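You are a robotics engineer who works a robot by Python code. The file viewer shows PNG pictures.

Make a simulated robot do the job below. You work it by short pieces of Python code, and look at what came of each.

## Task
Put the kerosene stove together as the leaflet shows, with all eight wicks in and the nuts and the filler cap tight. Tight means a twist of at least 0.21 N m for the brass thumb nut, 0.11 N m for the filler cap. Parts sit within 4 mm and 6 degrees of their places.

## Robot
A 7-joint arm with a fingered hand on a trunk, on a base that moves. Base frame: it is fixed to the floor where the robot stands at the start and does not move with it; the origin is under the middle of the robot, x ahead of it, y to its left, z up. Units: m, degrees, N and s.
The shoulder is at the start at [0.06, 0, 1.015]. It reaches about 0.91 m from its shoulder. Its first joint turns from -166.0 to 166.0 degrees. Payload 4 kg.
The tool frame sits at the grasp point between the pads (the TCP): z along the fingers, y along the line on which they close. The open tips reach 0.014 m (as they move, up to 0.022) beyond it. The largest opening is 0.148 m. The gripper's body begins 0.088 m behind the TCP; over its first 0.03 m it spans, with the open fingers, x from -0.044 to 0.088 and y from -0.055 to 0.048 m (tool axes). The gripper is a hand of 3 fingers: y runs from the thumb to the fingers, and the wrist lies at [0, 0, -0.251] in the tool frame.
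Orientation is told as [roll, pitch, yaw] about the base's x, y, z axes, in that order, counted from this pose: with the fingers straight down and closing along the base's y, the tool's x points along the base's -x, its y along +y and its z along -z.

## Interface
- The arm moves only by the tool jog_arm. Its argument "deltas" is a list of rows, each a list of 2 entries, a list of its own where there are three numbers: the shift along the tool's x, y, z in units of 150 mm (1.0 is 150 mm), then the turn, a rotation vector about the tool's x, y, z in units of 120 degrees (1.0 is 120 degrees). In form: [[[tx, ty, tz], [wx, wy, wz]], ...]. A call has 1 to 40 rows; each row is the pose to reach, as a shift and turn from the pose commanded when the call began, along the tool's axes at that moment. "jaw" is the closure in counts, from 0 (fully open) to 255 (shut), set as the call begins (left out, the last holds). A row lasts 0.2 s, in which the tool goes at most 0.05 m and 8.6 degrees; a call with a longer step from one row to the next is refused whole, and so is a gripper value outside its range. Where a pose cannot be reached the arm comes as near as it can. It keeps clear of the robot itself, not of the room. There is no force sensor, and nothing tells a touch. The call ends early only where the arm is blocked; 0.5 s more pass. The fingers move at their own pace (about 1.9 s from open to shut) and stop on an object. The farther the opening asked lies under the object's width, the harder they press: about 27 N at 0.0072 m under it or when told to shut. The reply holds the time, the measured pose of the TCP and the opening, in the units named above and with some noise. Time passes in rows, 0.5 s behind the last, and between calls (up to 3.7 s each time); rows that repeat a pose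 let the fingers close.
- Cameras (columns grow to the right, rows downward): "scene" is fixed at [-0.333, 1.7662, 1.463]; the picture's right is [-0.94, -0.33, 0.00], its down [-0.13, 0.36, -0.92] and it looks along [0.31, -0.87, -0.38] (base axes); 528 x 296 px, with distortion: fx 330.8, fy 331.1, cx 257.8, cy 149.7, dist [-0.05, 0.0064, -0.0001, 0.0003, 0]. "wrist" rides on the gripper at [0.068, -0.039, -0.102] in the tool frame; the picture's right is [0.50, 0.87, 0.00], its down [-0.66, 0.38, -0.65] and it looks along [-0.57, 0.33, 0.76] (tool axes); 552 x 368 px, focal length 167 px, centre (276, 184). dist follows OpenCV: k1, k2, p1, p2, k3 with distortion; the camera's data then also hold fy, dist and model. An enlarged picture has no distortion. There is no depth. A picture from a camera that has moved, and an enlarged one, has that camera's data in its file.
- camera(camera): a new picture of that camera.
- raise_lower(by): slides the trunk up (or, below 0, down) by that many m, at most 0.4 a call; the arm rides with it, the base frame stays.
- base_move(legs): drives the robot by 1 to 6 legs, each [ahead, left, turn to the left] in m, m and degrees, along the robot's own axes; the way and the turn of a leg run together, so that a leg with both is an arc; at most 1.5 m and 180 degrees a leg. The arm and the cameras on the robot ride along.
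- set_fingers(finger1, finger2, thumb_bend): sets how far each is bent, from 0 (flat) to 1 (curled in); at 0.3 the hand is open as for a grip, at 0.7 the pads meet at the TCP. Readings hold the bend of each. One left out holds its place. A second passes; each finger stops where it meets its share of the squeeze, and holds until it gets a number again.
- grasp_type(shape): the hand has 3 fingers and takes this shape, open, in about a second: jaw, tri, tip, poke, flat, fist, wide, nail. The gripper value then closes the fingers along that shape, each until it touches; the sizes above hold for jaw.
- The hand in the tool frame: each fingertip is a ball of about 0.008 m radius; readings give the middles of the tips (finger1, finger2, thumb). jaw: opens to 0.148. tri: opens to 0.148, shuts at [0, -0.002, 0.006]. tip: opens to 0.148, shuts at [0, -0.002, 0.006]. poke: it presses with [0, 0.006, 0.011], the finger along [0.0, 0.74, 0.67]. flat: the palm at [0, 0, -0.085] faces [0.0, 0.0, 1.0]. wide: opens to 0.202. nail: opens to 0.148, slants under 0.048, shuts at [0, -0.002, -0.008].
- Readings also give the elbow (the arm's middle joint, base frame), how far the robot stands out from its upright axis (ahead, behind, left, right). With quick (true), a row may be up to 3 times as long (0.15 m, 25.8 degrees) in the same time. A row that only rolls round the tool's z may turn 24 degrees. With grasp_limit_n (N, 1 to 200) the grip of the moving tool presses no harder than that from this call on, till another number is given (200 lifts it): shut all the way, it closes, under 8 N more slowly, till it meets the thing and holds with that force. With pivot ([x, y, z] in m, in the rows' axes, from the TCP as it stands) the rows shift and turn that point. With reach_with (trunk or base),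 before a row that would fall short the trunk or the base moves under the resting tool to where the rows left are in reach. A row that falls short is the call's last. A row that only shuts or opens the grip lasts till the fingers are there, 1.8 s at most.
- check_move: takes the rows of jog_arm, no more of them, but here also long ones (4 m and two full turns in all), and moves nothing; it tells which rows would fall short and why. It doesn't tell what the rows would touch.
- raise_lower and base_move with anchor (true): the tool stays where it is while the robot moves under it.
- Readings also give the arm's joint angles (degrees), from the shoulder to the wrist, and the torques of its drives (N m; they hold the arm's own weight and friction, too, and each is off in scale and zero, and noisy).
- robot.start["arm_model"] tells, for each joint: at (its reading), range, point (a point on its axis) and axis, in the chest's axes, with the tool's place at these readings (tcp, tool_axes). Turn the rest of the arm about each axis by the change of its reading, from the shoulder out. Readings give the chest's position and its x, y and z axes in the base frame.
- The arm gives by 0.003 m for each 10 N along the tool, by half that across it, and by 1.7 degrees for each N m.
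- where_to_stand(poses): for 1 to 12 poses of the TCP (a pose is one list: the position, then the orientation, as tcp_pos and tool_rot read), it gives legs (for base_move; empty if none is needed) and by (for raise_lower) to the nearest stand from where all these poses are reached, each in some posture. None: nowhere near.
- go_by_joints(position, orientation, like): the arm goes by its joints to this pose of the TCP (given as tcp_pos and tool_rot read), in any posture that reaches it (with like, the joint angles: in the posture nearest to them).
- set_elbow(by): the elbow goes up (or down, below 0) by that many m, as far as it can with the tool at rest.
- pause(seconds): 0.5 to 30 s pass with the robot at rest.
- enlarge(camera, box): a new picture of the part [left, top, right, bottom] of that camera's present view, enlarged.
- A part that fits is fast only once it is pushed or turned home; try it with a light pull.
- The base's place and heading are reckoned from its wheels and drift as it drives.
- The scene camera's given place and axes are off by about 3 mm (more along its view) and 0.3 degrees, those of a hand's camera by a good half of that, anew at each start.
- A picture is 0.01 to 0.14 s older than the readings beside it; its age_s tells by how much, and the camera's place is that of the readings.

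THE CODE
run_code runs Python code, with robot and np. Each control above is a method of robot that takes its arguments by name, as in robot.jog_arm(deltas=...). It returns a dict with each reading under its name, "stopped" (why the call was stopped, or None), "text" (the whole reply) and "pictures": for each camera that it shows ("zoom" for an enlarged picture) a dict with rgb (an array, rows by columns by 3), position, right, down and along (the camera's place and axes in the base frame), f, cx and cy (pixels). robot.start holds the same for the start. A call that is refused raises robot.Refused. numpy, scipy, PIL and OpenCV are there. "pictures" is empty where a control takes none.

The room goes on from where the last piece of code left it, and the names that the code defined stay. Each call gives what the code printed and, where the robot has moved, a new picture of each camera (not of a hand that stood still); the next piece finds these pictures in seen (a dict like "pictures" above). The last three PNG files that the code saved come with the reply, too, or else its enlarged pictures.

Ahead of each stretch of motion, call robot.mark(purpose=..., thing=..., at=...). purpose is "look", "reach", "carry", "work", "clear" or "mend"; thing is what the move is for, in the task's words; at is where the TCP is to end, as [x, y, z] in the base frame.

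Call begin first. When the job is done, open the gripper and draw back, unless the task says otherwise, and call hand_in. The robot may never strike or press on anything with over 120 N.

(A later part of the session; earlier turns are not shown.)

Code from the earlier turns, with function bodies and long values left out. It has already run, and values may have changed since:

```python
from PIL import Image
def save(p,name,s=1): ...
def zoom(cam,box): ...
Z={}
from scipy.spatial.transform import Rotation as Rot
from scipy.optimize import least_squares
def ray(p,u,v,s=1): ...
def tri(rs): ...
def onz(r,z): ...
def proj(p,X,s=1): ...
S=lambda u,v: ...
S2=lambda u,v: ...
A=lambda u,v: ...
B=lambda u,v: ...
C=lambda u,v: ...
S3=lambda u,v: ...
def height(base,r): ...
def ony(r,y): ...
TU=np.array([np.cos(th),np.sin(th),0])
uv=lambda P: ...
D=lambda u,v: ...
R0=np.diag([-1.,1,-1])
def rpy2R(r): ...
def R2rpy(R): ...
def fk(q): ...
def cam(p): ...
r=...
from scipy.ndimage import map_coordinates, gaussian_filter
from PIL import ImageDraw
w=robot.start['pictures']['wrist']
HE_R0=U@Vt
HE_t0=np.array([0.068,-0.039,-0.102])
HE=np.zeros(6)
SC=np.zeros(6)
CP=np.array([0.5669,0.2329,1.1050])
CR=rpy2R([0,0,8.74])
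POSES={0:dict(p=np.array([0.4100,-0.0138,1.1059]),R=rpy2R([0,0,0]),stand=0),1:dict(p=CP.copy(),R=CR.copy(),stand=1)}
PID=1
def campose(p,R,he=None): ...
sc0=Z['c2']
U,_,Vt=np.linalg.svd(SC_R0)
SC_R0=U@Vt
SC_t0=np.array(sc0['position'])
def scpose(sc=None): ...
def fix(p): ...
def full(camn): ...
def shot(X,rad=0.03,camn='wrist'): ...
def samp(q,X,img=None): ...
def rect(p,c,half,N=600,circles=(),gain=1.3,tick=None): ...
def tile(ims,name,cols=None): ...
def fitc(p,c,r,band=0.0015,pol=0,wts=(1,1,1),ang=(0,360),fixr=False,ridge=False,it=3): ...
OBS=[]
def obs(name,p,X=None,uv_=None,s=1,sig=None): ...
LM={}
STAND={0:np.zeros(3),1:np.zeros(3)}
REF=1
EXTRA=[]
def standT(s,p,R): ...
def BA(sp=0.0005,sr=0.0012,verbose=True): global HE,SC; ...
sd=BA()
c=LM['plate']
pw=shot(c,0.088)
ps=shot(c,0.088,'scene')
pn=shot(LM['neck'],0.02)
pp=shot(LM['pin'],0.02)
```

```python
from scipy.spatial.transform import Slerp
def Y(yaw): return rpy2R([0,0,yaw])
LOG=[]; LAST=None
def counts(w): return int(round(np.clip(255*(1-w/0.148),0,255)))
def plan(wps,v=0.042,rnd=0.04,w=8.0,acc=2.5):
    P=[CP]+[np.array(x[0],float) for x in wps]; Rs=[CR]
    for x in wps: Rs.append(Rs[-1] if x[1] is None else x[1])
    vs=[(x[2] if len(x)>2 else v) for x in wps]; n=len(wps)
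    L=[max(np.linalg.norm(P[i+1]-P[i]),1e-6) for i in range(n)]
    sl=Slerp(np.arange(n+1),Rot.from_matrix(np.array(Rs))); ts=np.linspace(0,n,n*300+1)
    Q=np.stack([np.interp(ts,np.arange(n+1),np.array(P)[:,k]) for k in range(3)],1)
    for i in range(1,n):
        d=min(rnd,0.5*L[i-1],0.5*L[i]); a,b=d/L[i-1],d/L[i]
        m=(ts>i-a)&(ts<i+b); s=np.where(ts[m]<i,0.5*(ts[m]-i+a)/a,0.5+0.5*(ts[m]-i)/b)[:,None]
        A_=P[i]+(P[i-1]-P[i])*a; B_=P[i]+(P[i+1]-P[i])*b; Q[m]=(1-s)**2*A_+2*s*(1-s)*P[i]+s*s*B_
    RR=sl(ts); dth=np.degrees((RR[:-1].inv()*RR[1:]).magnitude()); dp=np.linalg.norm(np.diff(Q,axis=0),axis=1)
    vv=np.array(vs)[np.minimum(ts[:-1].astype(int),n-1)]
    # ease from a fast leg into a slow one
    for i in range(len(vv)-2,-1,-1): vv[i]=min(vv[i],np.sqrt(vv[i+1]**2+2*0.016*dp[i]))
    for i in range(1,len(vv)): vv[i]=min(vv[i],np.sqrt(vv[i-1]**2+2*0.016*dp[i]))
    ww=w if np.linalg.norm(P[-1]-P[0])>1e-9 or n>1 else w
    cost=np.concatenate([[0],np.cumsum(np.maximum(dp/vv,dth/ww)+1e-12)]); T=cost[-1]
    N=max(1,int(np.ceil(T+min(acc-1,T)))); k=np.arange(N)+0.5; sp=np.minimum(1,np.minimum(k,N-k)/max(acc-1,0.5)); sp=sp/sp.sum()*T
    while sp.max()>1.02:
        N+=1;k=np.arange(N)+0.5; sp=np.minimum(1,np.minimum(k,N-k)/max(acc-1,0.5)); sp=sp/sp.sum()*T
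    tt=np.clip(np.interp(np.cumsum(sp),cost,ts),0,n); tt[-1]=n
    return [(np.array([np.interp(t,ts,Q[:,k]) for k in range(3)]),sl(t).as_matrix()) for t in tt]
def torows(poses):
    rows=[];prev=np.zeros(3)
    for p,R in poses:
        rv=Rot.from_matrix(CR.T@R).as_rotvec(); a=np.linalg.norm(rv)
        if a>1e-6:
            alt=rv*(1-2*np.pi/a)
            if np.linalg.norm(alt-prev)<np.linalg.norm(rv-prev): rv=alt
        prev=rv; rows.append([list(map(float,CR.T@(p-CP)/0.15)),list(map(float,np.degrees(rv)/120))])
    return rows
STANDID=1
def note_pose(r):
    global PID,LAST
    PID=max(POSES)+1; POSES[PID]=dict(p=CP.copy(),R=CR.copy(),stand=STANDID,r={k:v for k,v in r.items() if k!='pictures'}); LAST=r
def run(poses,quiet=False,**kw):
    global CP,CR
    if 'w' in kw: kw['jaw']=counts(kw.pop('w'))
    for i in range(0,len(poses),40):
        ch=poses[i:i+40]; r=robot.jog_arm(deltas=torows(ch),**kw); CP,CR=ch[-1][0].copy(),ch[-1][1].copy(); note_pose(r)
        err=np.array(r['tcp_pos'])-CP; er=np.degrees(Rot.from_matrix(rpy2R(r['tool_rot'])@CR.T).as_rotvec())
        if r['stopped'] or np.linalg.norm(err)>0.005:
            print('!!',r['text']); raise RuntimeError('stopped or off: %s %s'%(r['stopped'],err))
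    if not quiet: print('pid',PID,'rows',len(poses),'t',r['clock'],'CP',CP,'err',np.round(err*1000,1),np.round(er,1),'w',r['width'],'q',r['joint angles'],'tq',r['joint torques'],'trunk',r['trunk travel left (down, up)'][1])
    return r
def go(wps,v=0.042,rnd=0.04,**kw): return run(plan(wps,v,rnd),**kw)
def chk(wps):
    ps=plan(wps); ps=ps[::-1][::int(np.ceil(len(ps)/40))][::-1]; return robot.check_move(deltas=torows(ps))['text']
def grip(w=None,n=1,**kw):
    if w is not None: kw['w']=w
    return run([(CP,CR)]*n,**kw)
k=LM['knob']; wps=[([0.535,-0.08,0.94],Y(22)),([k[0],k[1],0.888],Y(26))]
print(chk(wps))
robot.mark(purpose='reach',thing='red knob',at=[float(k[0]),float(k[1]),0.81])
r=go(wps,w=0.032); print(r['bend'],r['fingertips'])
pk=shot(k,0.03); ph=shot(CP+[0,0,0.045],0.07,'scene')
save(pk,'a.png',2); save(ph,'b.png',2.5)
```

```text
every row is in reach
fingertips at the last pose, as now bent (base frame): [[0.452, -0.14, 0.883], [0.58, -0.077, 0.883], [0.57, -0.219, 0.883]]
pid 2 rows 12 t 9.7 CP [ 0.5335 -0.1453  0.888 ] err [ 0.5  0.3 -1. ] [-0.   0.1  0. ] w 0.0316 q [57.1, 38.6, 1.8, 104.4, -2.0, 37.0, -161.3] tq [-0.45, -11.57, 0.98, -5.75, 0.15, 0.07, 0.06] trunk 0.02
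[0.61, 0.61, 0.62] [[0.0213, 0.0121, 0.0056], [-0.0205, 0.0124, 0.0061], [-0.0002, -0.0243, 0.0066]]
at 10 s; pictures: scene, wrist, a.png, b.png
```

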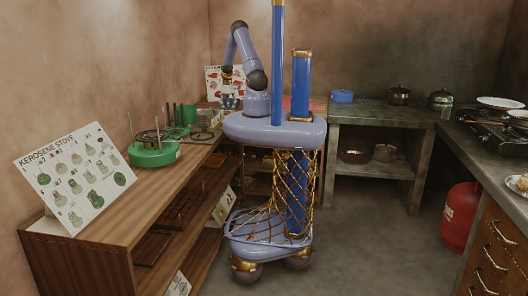

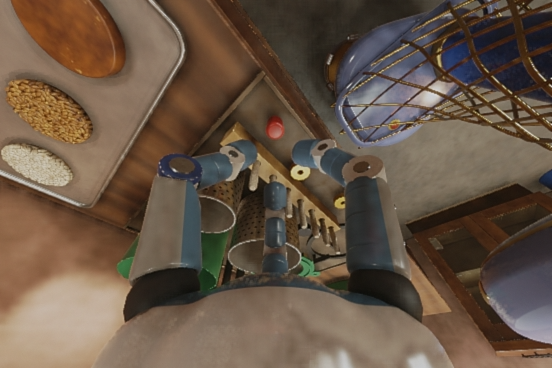

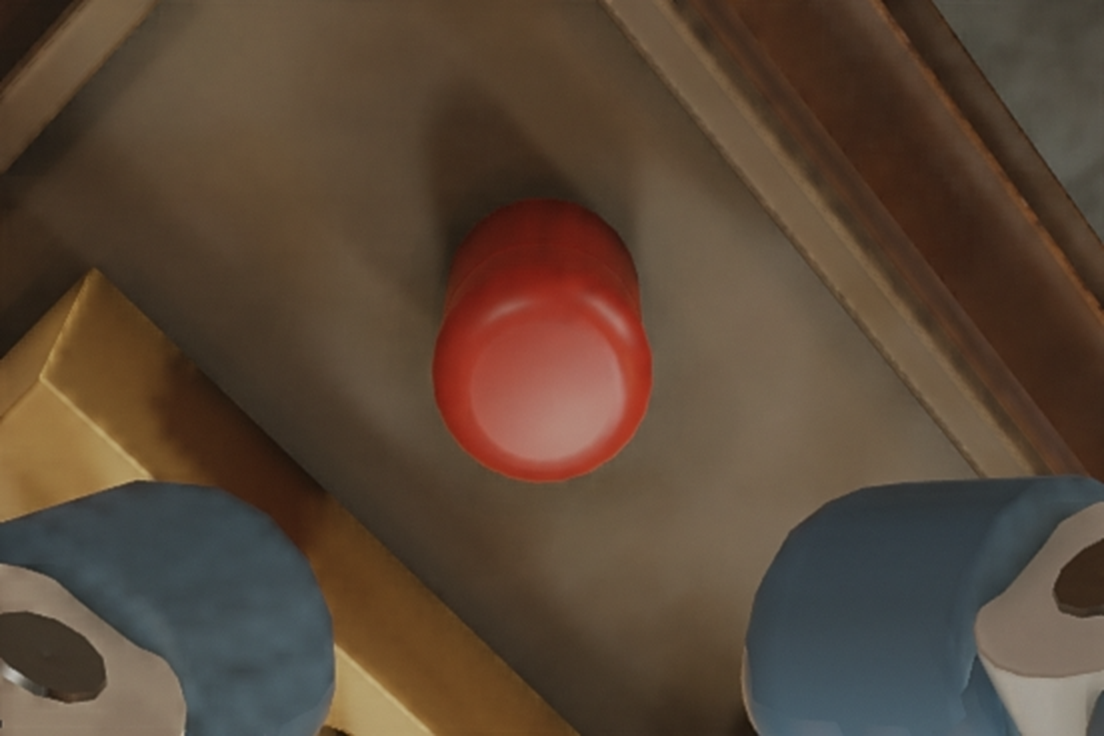

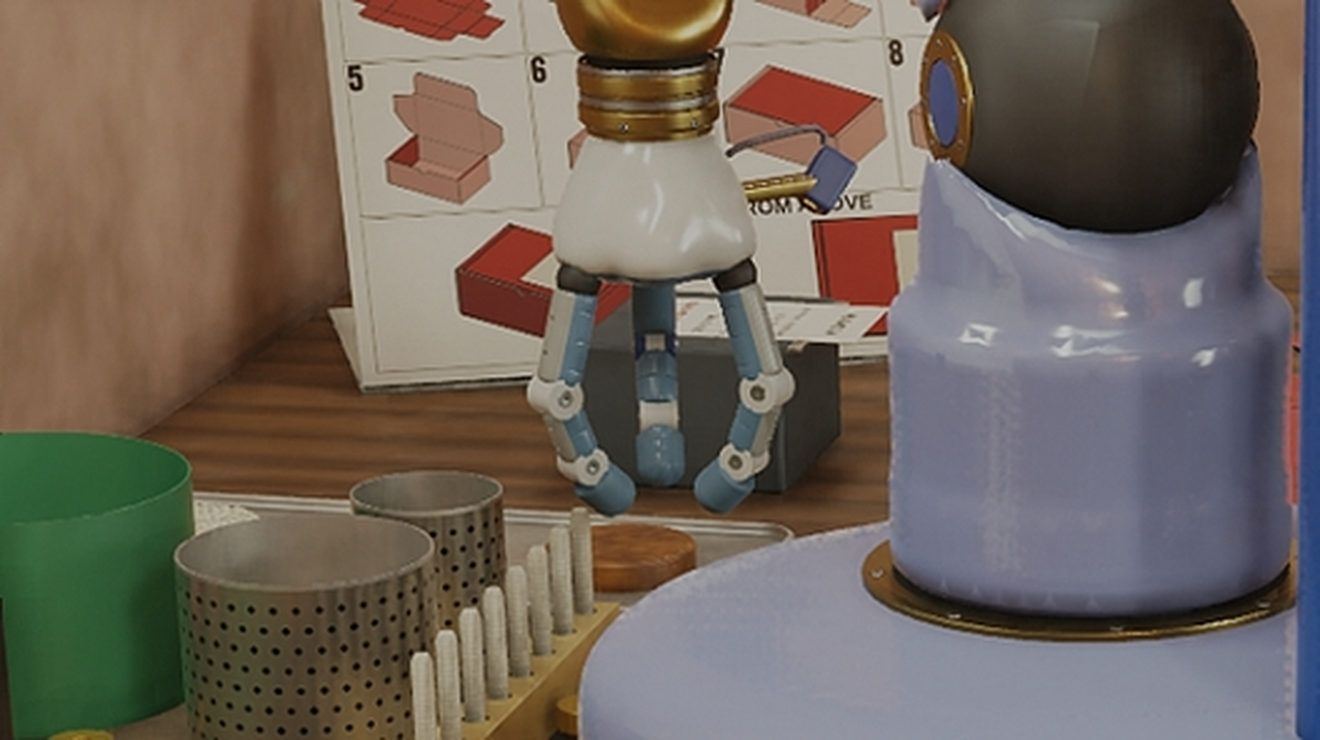

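```python
Z['h2']=ph; Z['k2']=pk
def fplane(p,u,v,az,P,s=2.5):
    o,d=ray(fix(p),u,v,s); e=np.array([np.cos(np.radians(az)),np.sin(np.radians(az)),0]); n=np.cross([0,0,1],e)
    X=o+d*((P-o)@n)/(d@n); return np.round([(X-P)@e,P[2]-X[2]],4)
print('f1',[fplane(ph,*q,176,CP) for q in [(737,275),(762,390),(741,459),(714,495)]])
print('f2',[fplane(ph,*q,56,CP) for q in [(578,280),(555,397),(585,464),(615,496)]])
P0=POSES[0]['pe']
print('open f2',[fplane(Z['a3'],*q,30,P0) for q in [(527,440),(480,516),(460,573),(452,608)]])
print('open f1',[fplane(Z['a3'],*q,150,P0) for q in [(637,440),(670,525),(683,587),(689,624)]])
print('cam',[fplane(ph,*q,236,CP) for q in [(822,213),(857,170),(832,145),(745,190)]])
c,rr,e,n=fitc(pk,[k[0],k[1],0.8117],0.0075,pol=-1,wts=(0,1,1)); print(c,rr,e,n)
pw1=shot([0.575,-0.125,0.85],0.05); Z['w2a']=pw1; pw2=shot([0.55,-0.01,0.83],0.09); Z['w2b']=pw2
tile([rect(pk,[k[0],k[1],0.8117],0.02,600,[(c[0],c[1],rr)])],'a.png'); save(pw1,'b.png',2); save(pw2,'c.png',2)
```

```text
f1 [array([ 0.0378, -0.0902]), array([ 0.0484, -0.0413]), array([ 0.0374, -0.0097]), array([0.0237, 0.0079])]
f2 [array([ 0.04, -0.09]), array([ 0.0536, -0.0413]), array([ 0.0401, -0.0098]), array([0.0257, 0.0067])]
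open f2 [array([ 0.0384, -0.0891]), array([ 0.0661, -0.0481]), array([ 0.0785, -0.0167]), array([0.0837, 0.0027])]
open f1 [array([ 0.0378, -0.0922]), array([ 0.066 , -0.0495]), array([ 0.0768, -0.0171]), array([0.0818, 0.0025])]
cam [array([ 0.0845, -0.1024]), array([ 0.1033, -0.1189]), array([ 0.0904, -0.1315]), array([ 0.045 , -0.1175])]
[ 0.5335 -0.1466  0.8117] 0.007160081851287876 0.09677296821125787 80
at 10 s; pictures: a.png, b.png, c.png
```

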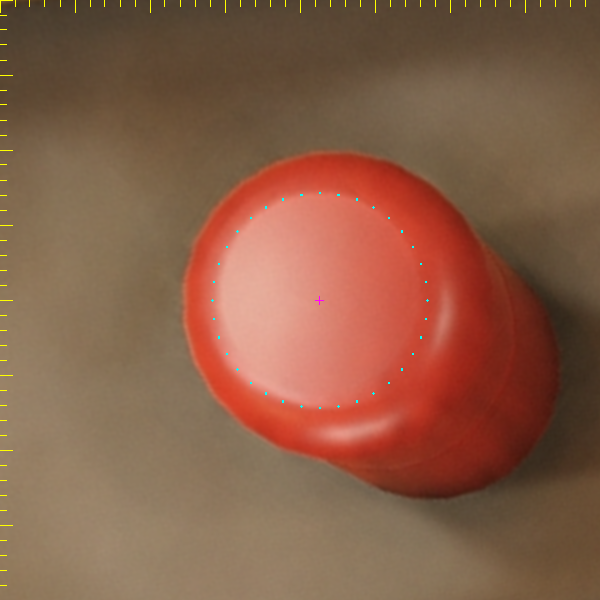

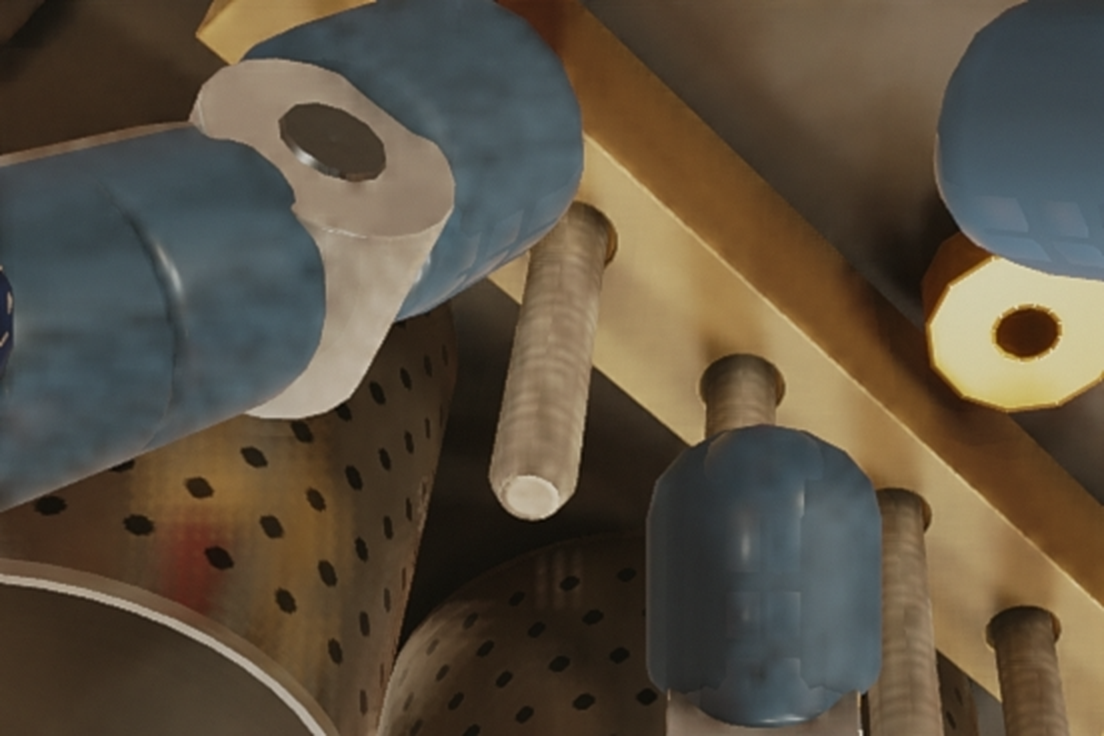

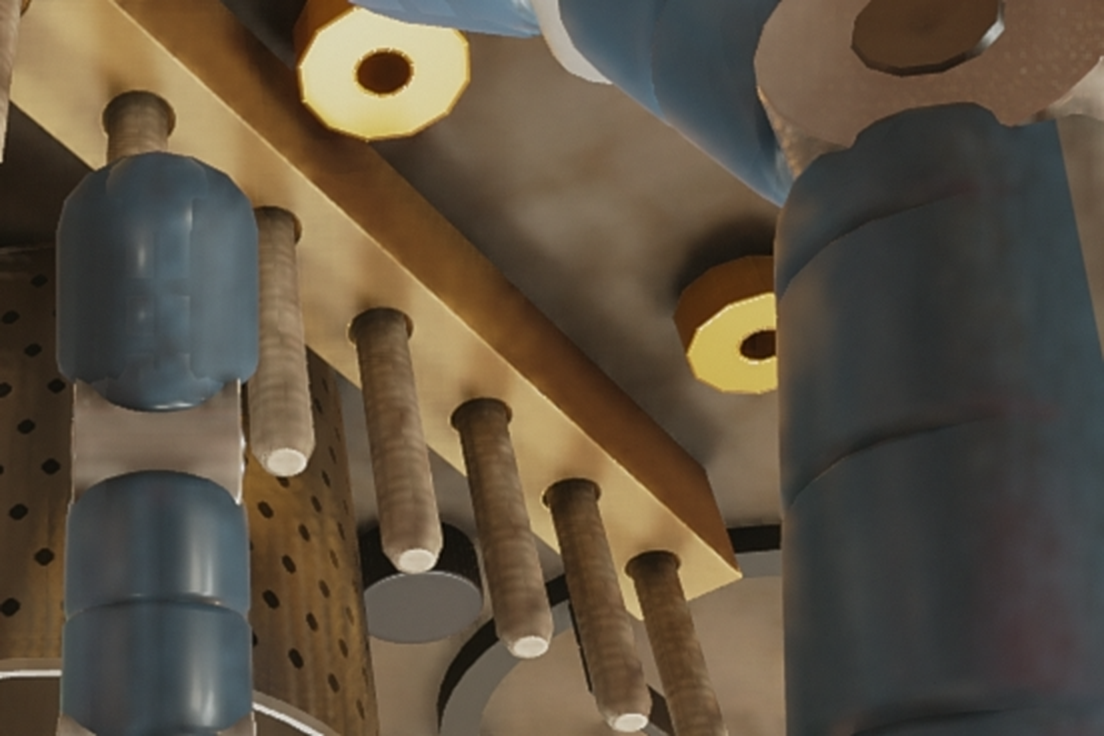

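```python
obs('knob',pk,c)
def addc(name,p,u,v,s,z,r,**kw):
    X=onz(ray(fix(p),u,v,s),z); c,rr,e,n=fitc(p,X,r,**kw); obs(name,p,c); print(name,p['pid'],c,round(rr*1000,2),round(e,2),n); return c
for nm,u,v in [('w1',128,484),('w2',301,544),('w3',470,601),('w4',635,655),('w5',792,708)]: obs(nm,Z['w0a'],uv_=(u,v),s=2)
for nm,u,v in [('w6',250,588),('w7',403,638),('w8',549,687)][:0]: pass
for nm,u,v in [('w5',250,588),('w6',403,638),('w7',549,687)]: obs(nm,Z['w0f'],uv_=(u,v),s=2)
obs('w2',pw1,uv_=(531,497),s=2)
for nm,u,v in [('w4',286,462),('w5',417,560),('w6',530,646),('w7',629,721)]: obs(nm,pw2,uv_=(u,v),s=2)
for nm,u,v in [('h1',227,381),('h2',386,438),('h3',540,493),('h4',689,546),('h5',833,596),('h6',971,645)]: obs(nm,Z['w0a'],uv_=(u,v),s=2,sig=0.0012)
for nm,u,v in [('h3',140,117),('h5',381,326),('h6',481,414),('h7',571,492),('h8',653,564)]: obs(nm,pw2,uv_=(u,v),s=2,sig=0.0015)
obs('h7',Z['w0f'],uv_=(565,571),s=2,sig=0.0012); obs('h8',Z['w0f'],uv_=(693,616),s=2,sig=0.0012)
obs('nutA',pw2,uv_=(385,72),s=2); obs('cap',pw2,uv_=(422,602),s=2,sig=0.0015)
obs('blk',pw2,uv_=(741,575),s=2); obs('blk',Z['w0f'],uv_=(775,599),s=2)
sd=BA()
for n in sd: print(n,LM[n],uv(LM[n]))
def finger(r):
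    xs=[0.008,0.0243,0.05,0.082]
    mid=[np.interp(r,xs,[0.0445,0.051,0.0595,0.066]),np.interp(r,xs,[-0.040,-0.0413,-0.0445,-0.049])]
    dis=[np.interp(r,xs,[0.0255,0.0388,0.058,0.0777]),np.interp(r,xs,[-0.008,-0.0098,-0.0135,-0.017])]
    return np.array([[0.039,-0.09],mid,dis,[r,0.006]])
def hand(p,R,rs):
    """spheres (centre, radius) of the hand in the base frame"""
    rs=np.broadcast_to(rs,3); Sx=[]
    for az,r in zip((30,150,270),rs):
        F=finger(r); e=np.array([np.cos(np.radians(az)),np.sin(np.radians(az))]); rad=[0.010,0.0122,0.0105,0.009]
        for i in range(3):
            for t in np.linspace(0,1,8): 
                q=F[i]*(1-t)+F[i+1]*t; Sx.append([*(e*q[0]),q[1],rad[i]*(1-t)+rad[i+1]*t])
    for a in np.radians(np.arange(0,360,15)):
        for z,rr in [(-0.097,0.039),(-0.11,0.039),(-0.125,0.035),(-0.14,0.026),(-0.16,0.024),(-0.18,0.024),(-0.2,0.028),(-0.22,0.028),(-0.251,0.03)]: Sx.append([rr*np.cos(a),rr*np.sin(a),z,0.01])
    e=np.array([0.866,-0.5])
    for rr,z,s in [(0.055,-0.117,0.005),(0.065,-0.117,0.005),(0.075,-0.117,0.006),(0.087,-0.112,0.016),(0.09,-0.12,0.016)]: Sx.append([*(e*rr),z,s])
    Sx=np.array(Sx); return Sx[:,:3]@R.T+p,Sx[:,3]
def dcyl(Cs,rad,c,r,z0,z1):
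    dr=np.linalg.norm(Cs[:,:2]-np.array(c)[:2],axis=1)-r; dz=np.maximum(z0-Cs[:,2],Cs[:,2]-z1)
    return (np.where((dr<0)&(dz<0),np.maximum(dr,dz),np.hypot(np.maximum(dr,0),np.maximum(dz,0)))-rad).min()
k=LM['knob']
for yaw in (26,30,35,40,45):
    H=hand([k[0],k[1],0.81],Y(yaw),0.024)
    print(yaw,[round(dcyl(*H,LM['w%d'%i],0.004,0.79,0.864)*1000,1) for i in (1,2,3,4)], 'block',round(min((LM['blk']@TU-(H[0]@TU+H[1]))[H[0][:,2]<0.822])*1000,1))
print(chk([([k[0],k[1],0.81],Y(42))]))
```

```text
HE mm [ 0.3521 -0.1642  0.0038] +- [1.4462 1.4017 1.4813] deg [-0.0363  0.0563  0.0107] 
SC [-0.4015  0.5827  0.0735] [ 0.2088  0.141  -0.214 ] stands {0: array([-2.5383, -0.8745, -1.1841]), 1: array([0., 0., 0.])}
rms 0.42369700919448217 worst [('knob', 0, np.float64(1.4)), ('nutA', 's', np.float64(1.0)), ('rod3', 's', np.float64(1.0)), ('plate', 's', np.float64(0.8)), ('cap', 2, np.float64(0.8))]
blk [0.5377 0.0721 0.8131] [ 0.542 -0.011  0.813]
cap [0.6055 0.0648 0.7988] [ 0.608 -0.029  0.799]
disc [0.7353 0.183  0.8106] [0.755 0.068 0.811]
ear1 [0.6981 0.0919 0.8017] [ 0.704 -0.016  0.802]
ear2 [0.6756 0.2603 0.8015] [0.707 0.154 0.802]
h3 [ 0.5717 -0.0955  0.8129] [ 0.55  -0.182  0.813]
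h5 [ 0.5637 -0.0338  0.8124] [ 0.552 -0.12   0.812]
h6 [ 0.5596 -0.003   0.8125] [ 0.553 -0.089  0.812]
h7 [0.5555 0.0278 0.8124] [ 0.553 -0.057  0.812]
h8 [0.5511 0.0582 0.8131] [ 0.553 -0.027  0.813]
knob [ 0.5338 -0.1459  0.809 ] [ 0.505 -0.226  0.809]
neck [0.731  0.4475 0.862 ] [0.791 0.33  0.862]
nutA [ 0.5397 -0.0735  0.8009] [ 0.522 -0.155  0.801]
nutB [0.5105 0.0224 0.8019] [ 0.508 -0.056  0.802]
nutC [0.7216 0.0406 0.8013] [ 0.719 -0.07   0.801]
pin [0.5219 0.4534 0.8829] [0.585 0.368 0.883]
plate [0.6484 0.5104 0.9089] [0.719 0.405 0.909]
rod3 [0.638  0.4124 1.0241] [0.694 0.31  1.024]
tv1 [0.5729 0.1342 0.8133] [0.587 0.045 0.813]
tv2 [0.54   0.1584 0.8136] [0.558 0.074 0.814]
tv3 [0.5653 0.1909 0.8121] [0.588 0.102 0.812]
w1 [ 0.5793 -0.1561  0.8609] [ 0.549 -0.243  0.861]
w2 [ 0.576  -0.1263  0.8601] [ 0.55  -0.213  0.86 ]
w4 [ 0.5675 -0.0648  0.8604] [ 0.551 -0.151  0.86 ]
w5 [ 0.5632 -0.0345  0.8607] [ 0.551 -0.12   0.861]
w6 [ 0.5592 -0.0035  0.8604] [ 0.552 -0.089  0.86 ]
w7 [0.5553 0.0273 0.8602] [ 0.553 -0.058  0.86 ]
w8 [0.5509 0.058  0.8605] [ 0.553 -0.027  0.86 ]
Traceback (most recent call last):
  File "code18", line 41, in <module>
    print(yaw,[round(dcyl(*H,LM['w%d'%i],0.004,0.79,0.864)*1000,1) for i in (1,2,3,4)], 'block',round(min((LM['blk']@TU-(H[0]@TU+H[1]))[H[0][:,2]<0.822])*1000,1))
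                             ~~^^^^^^^^^
KeyError: 'w3'
at 10 s; pictures: none, as the robot has not moved
```

```python
WK={i:LM['w%d'%i] if i!=3 else (LM['w2']+LM['w4'])/2 for i in range(1,9)}
for yaw in (26,30,35,40,45):
    H=hand([k[0],k[1],0.8085],Y(yaw),0.024)
    print(yaw,[round(dcyl(*H,WK[i],0.004,0.79,0.861)*1000,1) for i in (1,2,3,4)], 'block',round(min(dcyl(*H,WK[1]+(WK[8]-WK[1])*t,0.011,0.78,0.813) for t in np.linspace(0,1,60))*1000,1))
print(chk([([k[0],k[1],0.81],Y(42))]))
```

```text
26 [np.float64(22.8), np.float64(9.1), np.float64(-3.6), np.float64(23.1)] block -1.5
30 [np.float64(20.4), np.float64(12.0), np.float64(-2.2), np.float64(21.8)] block 0.2
35 [np.float64(17.2), np.float64(15.5), np.float64(0.8), np.float64(20.9)] block 2.7
40 [np.float64(13.8), np.float64(18.8), np.float64(4.5), np.float64(20.9)] block 5.4
45 [np.float64(10.2), np.float64(21.9), np.float64(8.6), np.float64(21.8)] block 4.2
every row is in reach
fingertips at the last pose, as now bent (base frame): [[0.511, -0.151, 0.805], [0.542, -0.123, 0.805], [0.55, -0.164, 0.805]]
at 10 s; pictures: scene, wrist
```

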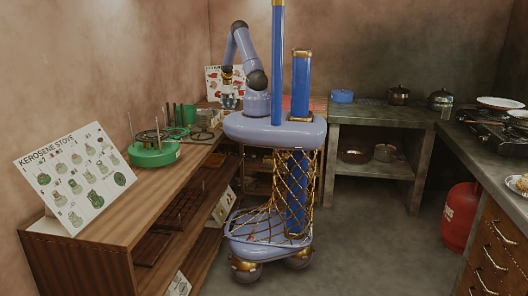

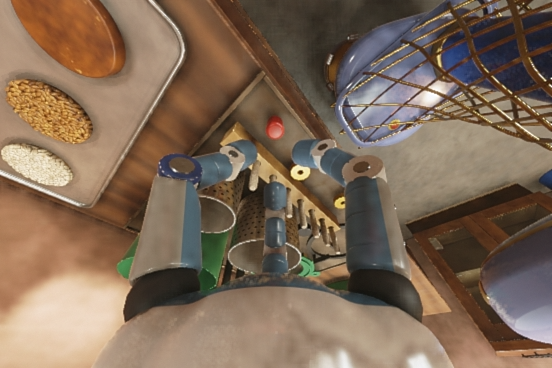

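```python
r=go([([k[0],k[1],0.862],Y(42),0.02),([k[0],k[1],0.8085],Y(42),0.02)])
pk3=shot(k,0.03); Z['k3']=pk3
r=grip(0,grasp_limit_n=16); print(r['bend'],r['fingertips'])
pk4=shot(k,0.03); Z['k4']=pk4
tile([Image.fromarray(pk3['rgb']),Image.fromarray(pk4['rgb'])],'a.png')
```

```text
pid 3 rows 7 t 11.6 CP [ 0.5338 -0.1459  0.8085] err [ 0.8 -0.3  0.4] [-0.1  0.1 -0.2] w 0.0316 q [69.8, 50.8, 18.2, 102.7, -28.3, 31.2, -156.3] tq [0.24, -11.55, 2.46, -4.57, 0.13, 0.02, 0.03] trunk 0.02
pid 4 rows 1 t 13.0 CP [ 0.5338 -0.1459  0.8085] err [ 0.7 -0.4  0.4] [-0.1  0.1 -0.2] w 0.0155 q [69.8, 50.8, 18.2, 102.7, -28.3, 31.2, -156.3] tq [-0.02, -11.93, 2.73, -5.14, 0.15, 0.12, 0.09] trunk 0.02
[0.66, 0.66, 0.66] [[0.013, 0.0072, 0.0053], [-0.0141, 0.0084, 0.0053], [-0.0003, -0.014, 0.0051]]
at 13 s; pictures: scene, wrist, a.png
```

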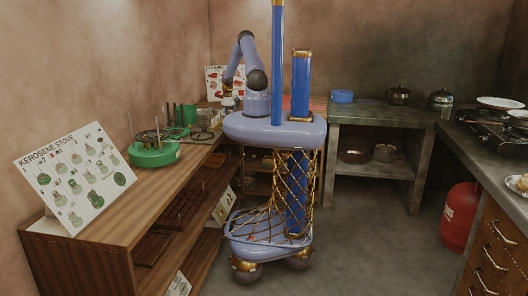

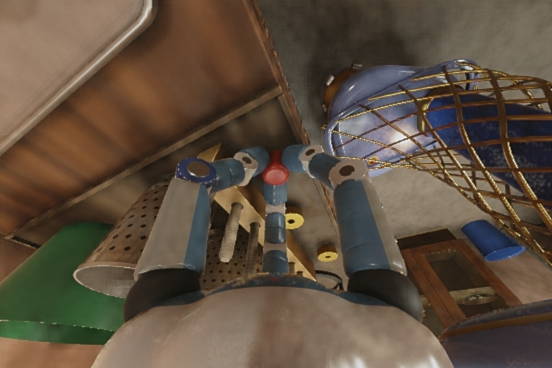

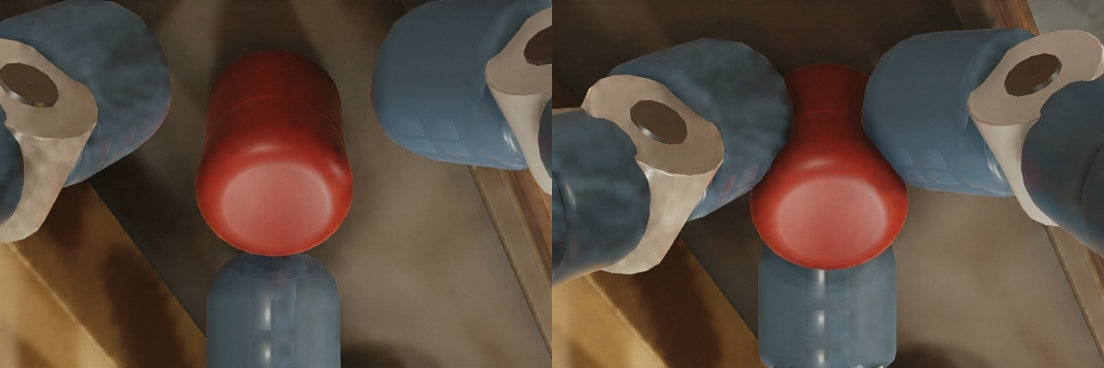

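```python
c3,r3,e,n=fitc(pk3,k,0.0072,pol=-1,wts=(0,1,1)); print(c3,r3,e,n); obs('knob',pk3,c3)
c4,r4,e,n=fitc(pk4,c3+[0.0005,0.001,0],0.0072,pol=-1,wts=(0,1,1)); print(c4,r4,e,n)
pin=LM['pin']
robot.mark(purpose='carry',thing='red knob',at=[float(pin[0]),float(pin[1]),0.896])
r=go([([k[0],k[1],0.925],Y(42)),([0.52,0.38,0.95],Y(42)),([pin[0],pin[1],0.937],Y(42))],rnd=0.045); print(r['fingertips'])
p1=shot([pin[0],pin[1],0.905],0.03); Z['p5']=p1
p2=shot([pin[0],pin[1],0.905],0.03,'scene')
p3=shot(LM['plate'],0.06); Z['p5b']=p3
save(p1,'a.png',2); save(p2,'b.png',2.5); save(p3,'c.png',2)
```

```text
[ 0.5335 -0.1466  0.809 ] 0.007141943833533689 0.07380643504736623 89
[ 0.5339 -0.1442  0.809 ] 0.007219364225295835 0.09603107372029149 92
pid 5 rows 19 t 17.3 CP [0.5219 0.4534 0.937 ] err [-0.1  1.1  1.2] [-0.3  0.2 -0.2] w 0.0154 q [-2.9, 29.5, 35.0, 117.5, -25.5, 40.8, -68.8] tq [0.4, -9.11, 3.09, -6.07, 0.2, 0.11, 0.01] trunk 0.02
[[0.0123, 0.0066, 0.0045], [-0.0144, 0.008, 0.0052], [-0.0003, -0.014, 0.0051]]
at 17 s; pictures: scene, wrist, a.png, b.png, c.png
```

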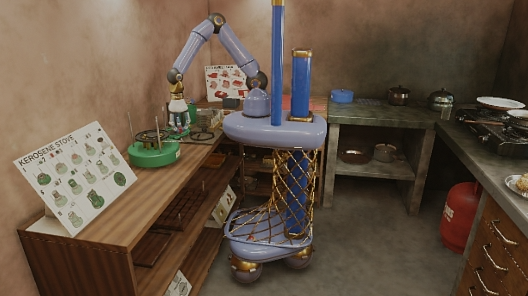

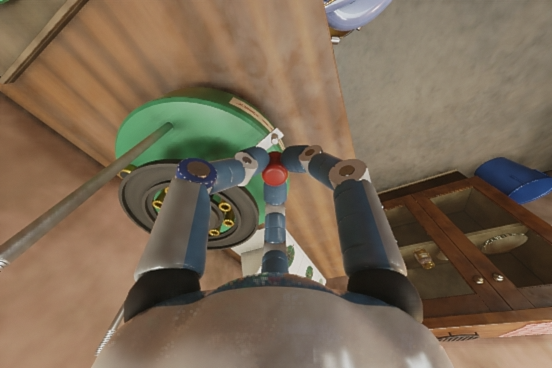

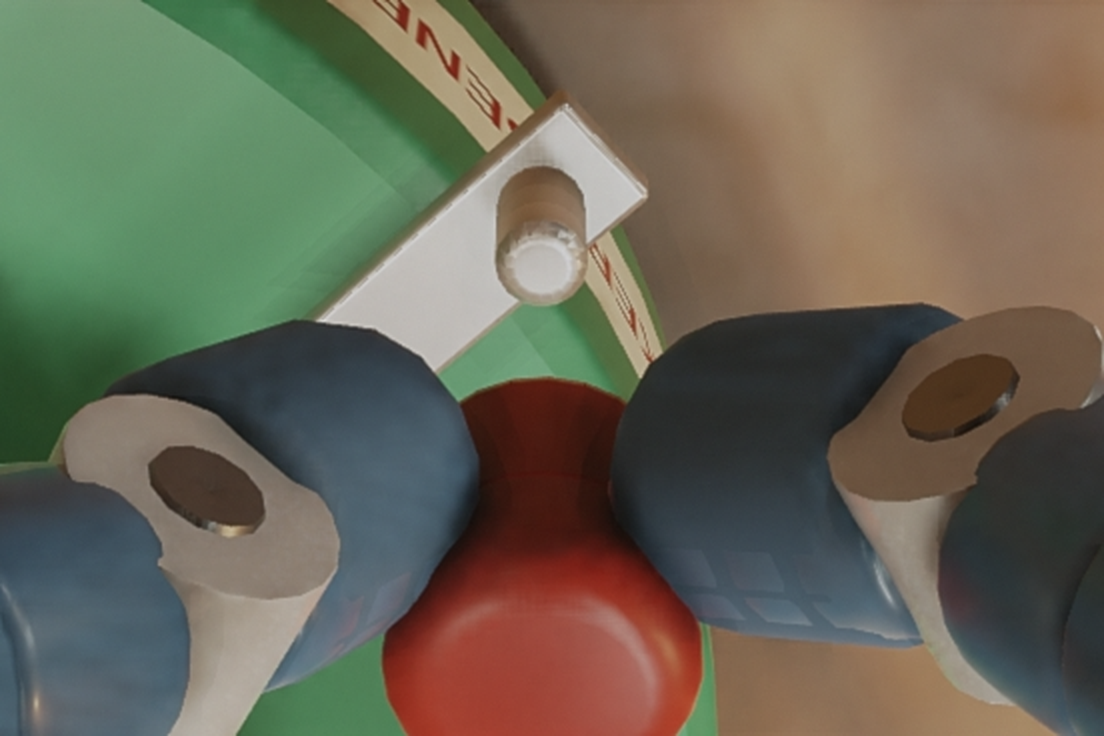

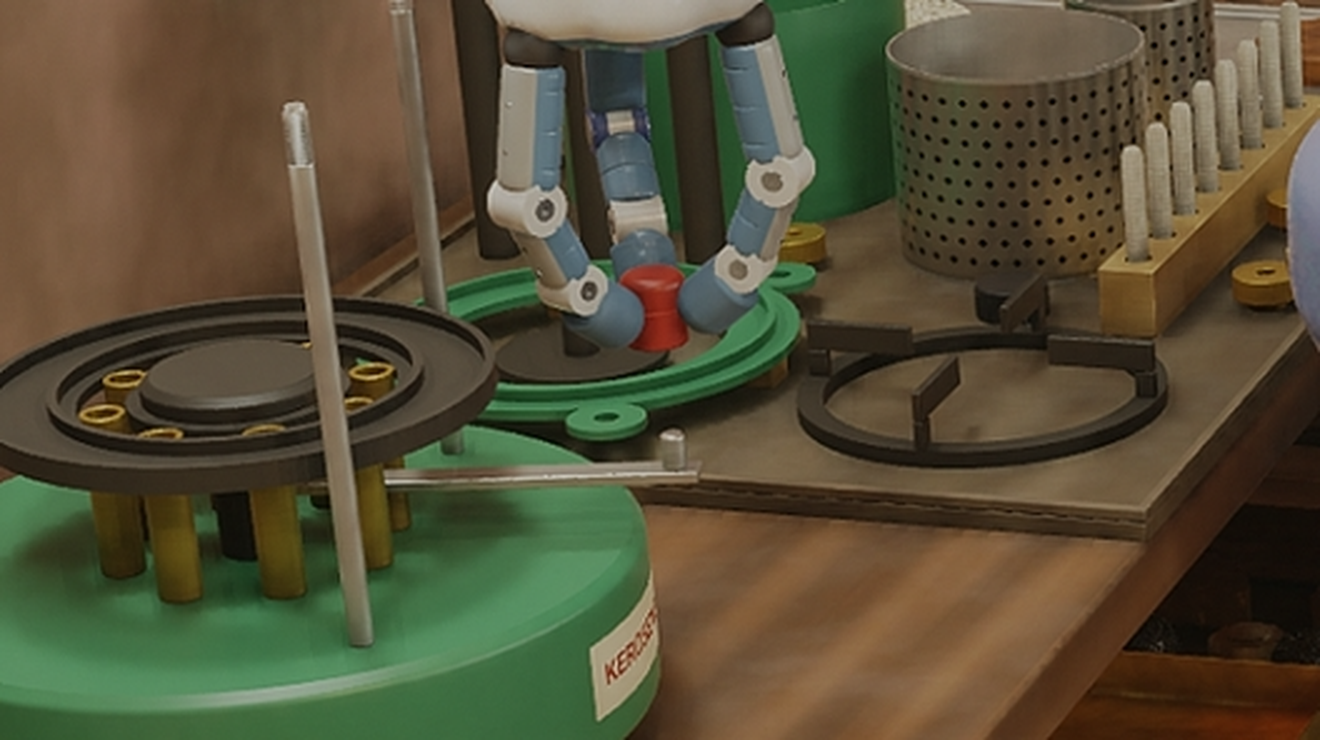

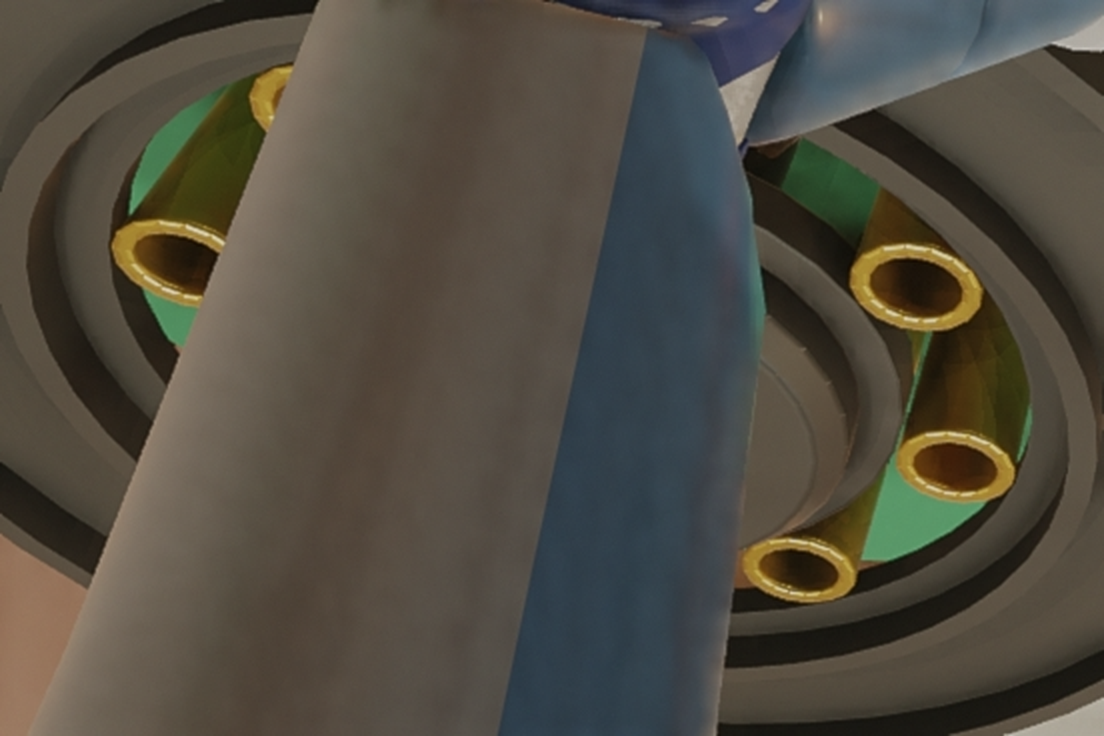

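```python
Z['s5']=p2
C0=LM['plate'].copy()
def tubepos(i):
    return LM.get('t%d'%i, np.array([C0[0]+0.0425*np.cos(np.radians(45*i+2)),C0[1]+0.0425*np.sin(np.radians(45*i+2)),0.9015]))
def fittube(p,i,show=None):
    c,rr,e,n=fitc(p,tubepos(i),0.0061,band=0.003,pol=1,ridge=True,wts=(1,0.3,-1.0),it=4)
    if show is not None: show.append(rect(p,tubepos(i),0.012,240,[(c[0],c[1],rr)]))
    return c,rr,e,n
ims=[]
for key,idx in [('w1p',[1,2,3,4,5,6]),('p5b',[2,3,4,7]),('sp',[0,1,5])]:
    for i in idx:
        c,rr,e,n=fittube(Z[key],i,ims); print(key,i,c,round(rr*1000,2),round(e,2),n)
tile(ims,'a.png',5)
c,rr,e,n=fitc(p1,onz(ray(fix(p1),541,268,2),pin[2]),0.0024,band=0.0006,pol=-1); print(c,rr,e,n); cpin=c
pkn=shot(CP+[0,0,-0.01],0.015); Z['k5']=pkn
c5,r5,e,n=fitc(pkn,CP+[0,0.0015,0.0005],0.0072,pol=-1,wts=(0,1,1)); print(c5-CP,r5,e,n)
# bottom arc, on the tray and in the hand
for z in (0.784,0.786,0.788):
    print(z,fitc(pk3,[c3[0],c3[1],z],0.009,pol=-1,wts=(1,-1,-0.5),ang=(170,330)))
tile([rect(p1,pin,0.01,400,[(cpin[0],cpin[1],rr)]),rect(pkn,CP+[0,0,0.0005],0.02,400,[(c5[0],c5[1],r5)]),rect(pk3,[c3[0],c3[1],0.786],0.02,400,[(c3[0],c3[1],0.009)])],'b.png')
```

```text
w1p 1 [0.6789 0.5415 0.9015] 5.99 0.13 99
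w1p 2 [0.648  0.5535 0.9015] 5.99 0.12 108
w1p 3 [0.6177 0.54   0.9015] 6.07 0.08 118
w1p 4 [0.6059 0.5092 0.9015] 6.09 0.08 113
w1p 5 [0.6192 0.4791 0.9015] 6.15 0.11 113
w1p 6 [0.65   0.4672 0.9015] 6.07 0.09 112
p5b 2 [0.6479 0.5526 0.9015] 6.12 0.12 83
p5b 3 [0.6178 0.5392 0.9015] 5.88 0.15 75
p5b 4 [0.6062 0.5082 0.9015] 6.1 0.14 80
p5b 7 [0.6809 0.4796 0.9015] 6.09 0.18 55
sp 0 [0.6917 0.5107 0.9015] 5.29 0.14 62
sp 1 [0.678  0.5402 0.9015] 5.58 0.13 59
sp 5 [0.6188 0.4777 0.9015] 5.48 0.2 50
[0.5225 0.4521 0.8829] 0.0027569023845728934 0.11094643728053709 87
[0.0012 0.0011 0.0005] 0.007763362336472824 0.1102457741021484 70
0.784 (array([ 0.5342, -0.1458,  0.784 ]), np.float64(0.009971868845027022), 0.04402289942166595, 120)
0.786 (array([ 0.5338, -0.147 ,  0.786 ]), np.float64(0.009816562104165073), 0.043611284627360566, 120)
0.788 (array([ 0.5334, -0.1481,  0.788 ]), np.float64(0.00965479208780456), 0.04122160181423921, 120)
at 17 s; pictures: a.png, b.png
```

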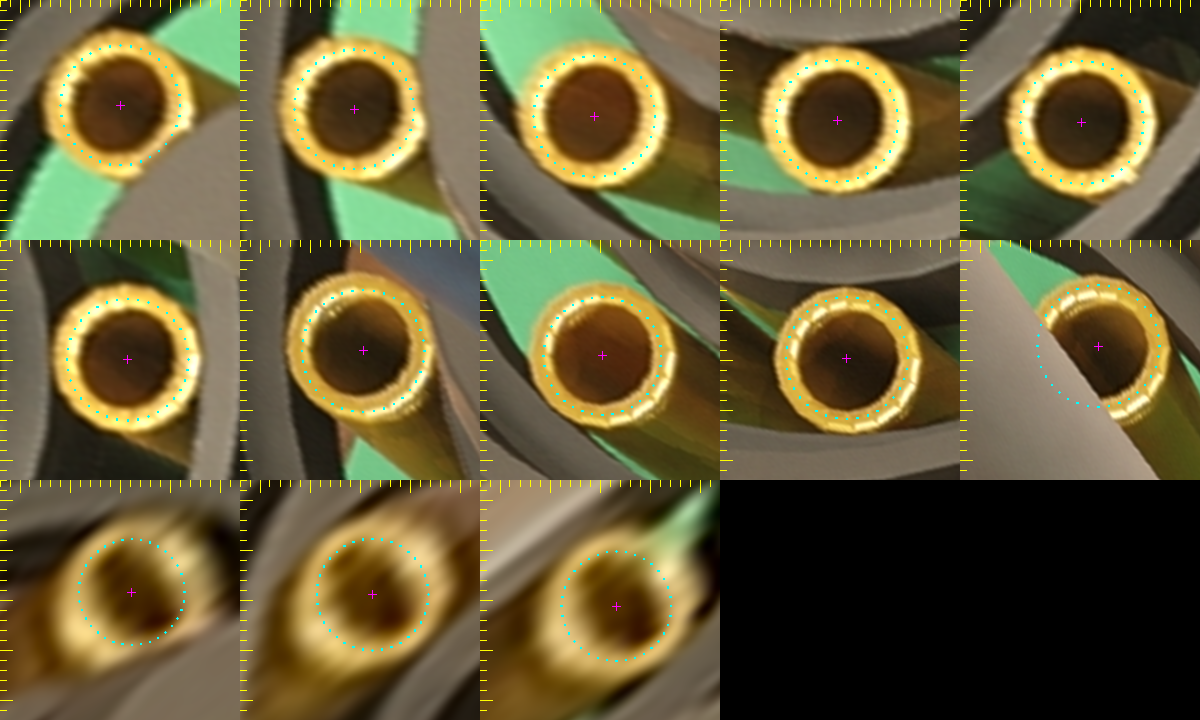

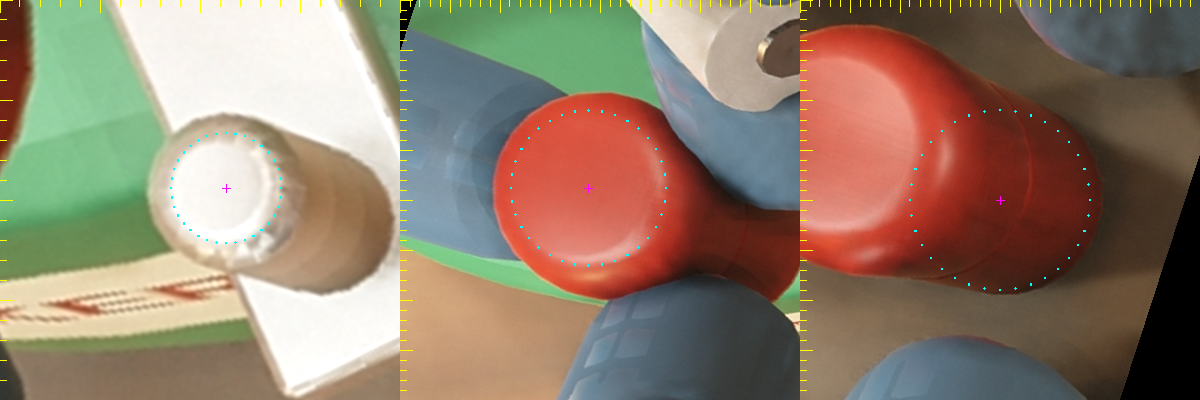

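```python
for key,idx in [('w1p',[1,2,3,4,5,6]),('p5b',[2,3,4])]:
    for i in idx:
        c,rr,e,n=fittube(Z[key],i); obs('t%d'%i,Z[key],c,sig=0.0005)
obs('pin',p1,np.array([0.5226,0.4525,pin[2]]))
X=onz(ray(fix(Z['w1pin']),(1241-828)/1.5,277/1.5),pin[2]); obs('pin',Z['w1pin'],X)
sd=BA()
for n in ['pin','knob','t2','t3','t4','plate','neck']: print(n,LM[n],sd[n]*1000)
def inhand(p,dz,r,ang,guess=(0,0),**kw):
    P=POSES[p['pid']]; pe=P.get('pe',P['p']); c,rr,e,n=fitc(p,pe+[guess[0],guess[1],dz],r,ang=ang,**kw); return c-pe,rr,e,n
for pp_ in (pk3,pk4,pkn):
    print(pp_['pid'],inhand(pp_,-0.0235,0.0099,(215,290),(0,0.001),pol=-1,wts=(1,-1,-0.3),fixr=True,band=0.002),
     inhand(pp_,-0.0025,0.0099,(0,150),(0,0.001),pol=-1,wts=(1,-1,-0.3),fixr=True,band=0.002))
for i in (3,4,5): print(i,POSES[i].get('d'))
q=fix(p2); print(proj(q,LM['pin'],2.5),proj(q,POSES[5]['pe']+[0,0,-0.0235],2.5),proj(q,POSES[5]['pe']+[0,0,0],2.5))
im=Image.fromarray(p2['rgb']).crop((230,95,310,200)).resize((800,1050),Image.BICUBIC); im.save('a.png')
```

```text
HE mm [ 0.0779 -0.0667 -0.0057] +- [1.1827 1.107  1.4778] deg [0.0021 0.0422 0.0733] 
SC [ 0.1962  1.4272 -0.0887] [ 0.2107  0.122  -0.2388] stands {0: array([-2.6059, -0.4953, -1.4677]), 1: array([0., 0., 0.])}
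rms 0.4148348827221363 worst [('knob', 0, np.float64(1.4)), ('rod3', 's', np.float64(1.0)), ('nutA', 's', np.float64(1.0)), ('plate', 's', np.float64(0.8)), ('cap', 2, np.float64(0.8))]
pin [0.5228 0.453  0.8825] [1.2551 1.3098 1.7687]
knob [ 0.534  -0.146   0.8089] [1.1639 1.2232 1.797 ]
t2 [0.6493 0.554  0.9006] [1.649  1.8123 1.87  ]
t3 [0.6188 0.5404 0.9007] [1.563  1.7987 1.8843]
t4 [0.6067 0.5088 0.9013] [1.4989 1.6181 1.8374]
plate [0.6493 0.5101 0.9087] [1.4934 1.616  1.9023]
neck [0.7319 0.4473 0.8616] [2.5797 2.7626 3.5051]
3 (array([ 0.0005, -0.0002, -0.0235]), 0.0099, 0.052120088857113625, 120) (array([ 0.0007,  0.0004, -0.0025]), 0.0099, 0.030103439823437293, 120)
4 (array([ 0.0011,  0.0018, -0.0235]), 0.0099, 0.05515064687353164, 120) (array([ 0.0013,  0.003 , -0.0025]), 0.0099, 0.04336392145476431, 118)
5 (array([ 0.0016,  0.0021, -0.0235]), 0.0099, 0.02838149741938266, 120) (array([ 0.002 ,  0.0035, -0.0025]), 0.0099, 0.04885506929091111, 120)
3 [ 0.0002  0.0001  0.0001 -0.      0.      0.    ]
4 None
5 [-0.0002  0.      0.0001  0.     -0.      0.    ]
[671.145  433.6267] [664.7526 346.0681] [658.309  278.4123]
at 17 s; pictures: a.png
```

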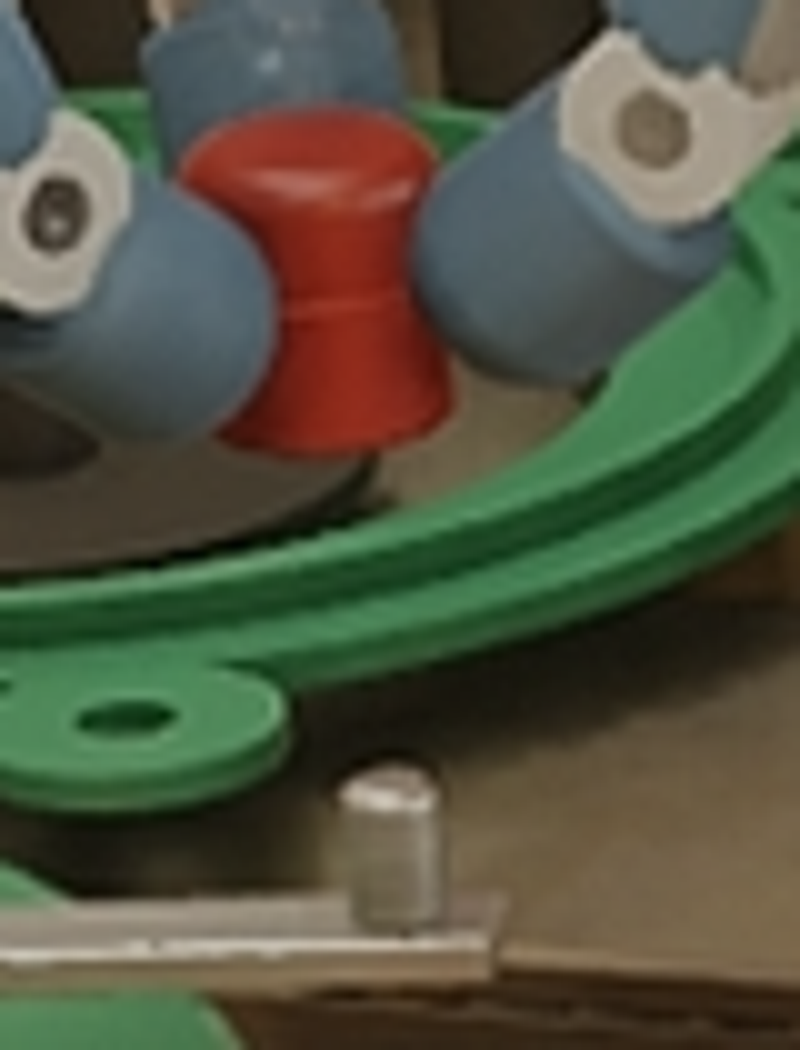

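```python
def jac(q):
    p0,R,_=fk(q); J=np.zeros((3,7))
    for i in range(7):
        q2=np.array(q,float);q2[i]+=0.01; J[:,i]=(fk(q2)[0]-p0)/np.radians(0.01)
    return J
def force(r,r0):
    J=jac(r['joint angles']); dt=np.array(r['joint torques'])-np.array(r0['joint torques']); W=1/np.array([0.4,0.8,0.4,0.5,0.1,0.1,0.1])
    return Y(8.74)@R0.T@np.linalg.lstsq(J.T*W[:,None],-dt*W,rcond=None)[0]
tx,ty=0.5219,0.4509
r0=LAST
r=go([([tx,ty,0.912],None,0.015),([tx,ty,0.8925],None,0.005)],rnd=0.005); print(r['fingertips'],force(r,r0))
p2=shot([pin[0],pin[1],0.885],0.03,'scene'); p1=shot(CP+[0,0,-0.01],0.015)
def crop(p,X,h=40,k=8):
    u=proj(fix(p),X); return Image.fromarray(p['rgb']).crop((int(u[0]-h),int(u[1]-h),int(u[0]+h),int(u[1]+h))).resize((2*h*k,2*h*k),Image.BICUBIC)
tile([crop(p2,[pin[0],pin[1],0.882]),Image.fromarray(p1['rgb']).resize((828,552))],'a.png')
```

```text
pid 6 rows 8 t 19.2 CP [0.5219 0.4509 0.8925] err [-0.3  0.2  0.7] [ 0.1 -0.1 -0. ] w 0.0153 q [-6.4, 34.5, 30.3, 119.1, -30.8, 33.9, -64.8] tq [0.69, -9.35, 2.33, -4.78, 0.02, 0.13, 0.04] trunk 0.02
[[0.0122, 0.0085, 0.0052], [-0.0151, 0.0082, 0.0052], [0.0001, -0.014, 0.006]] [-0.7678  0.602   3.0426]
at 19 s; pictures: scene, wrist, a.png
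```

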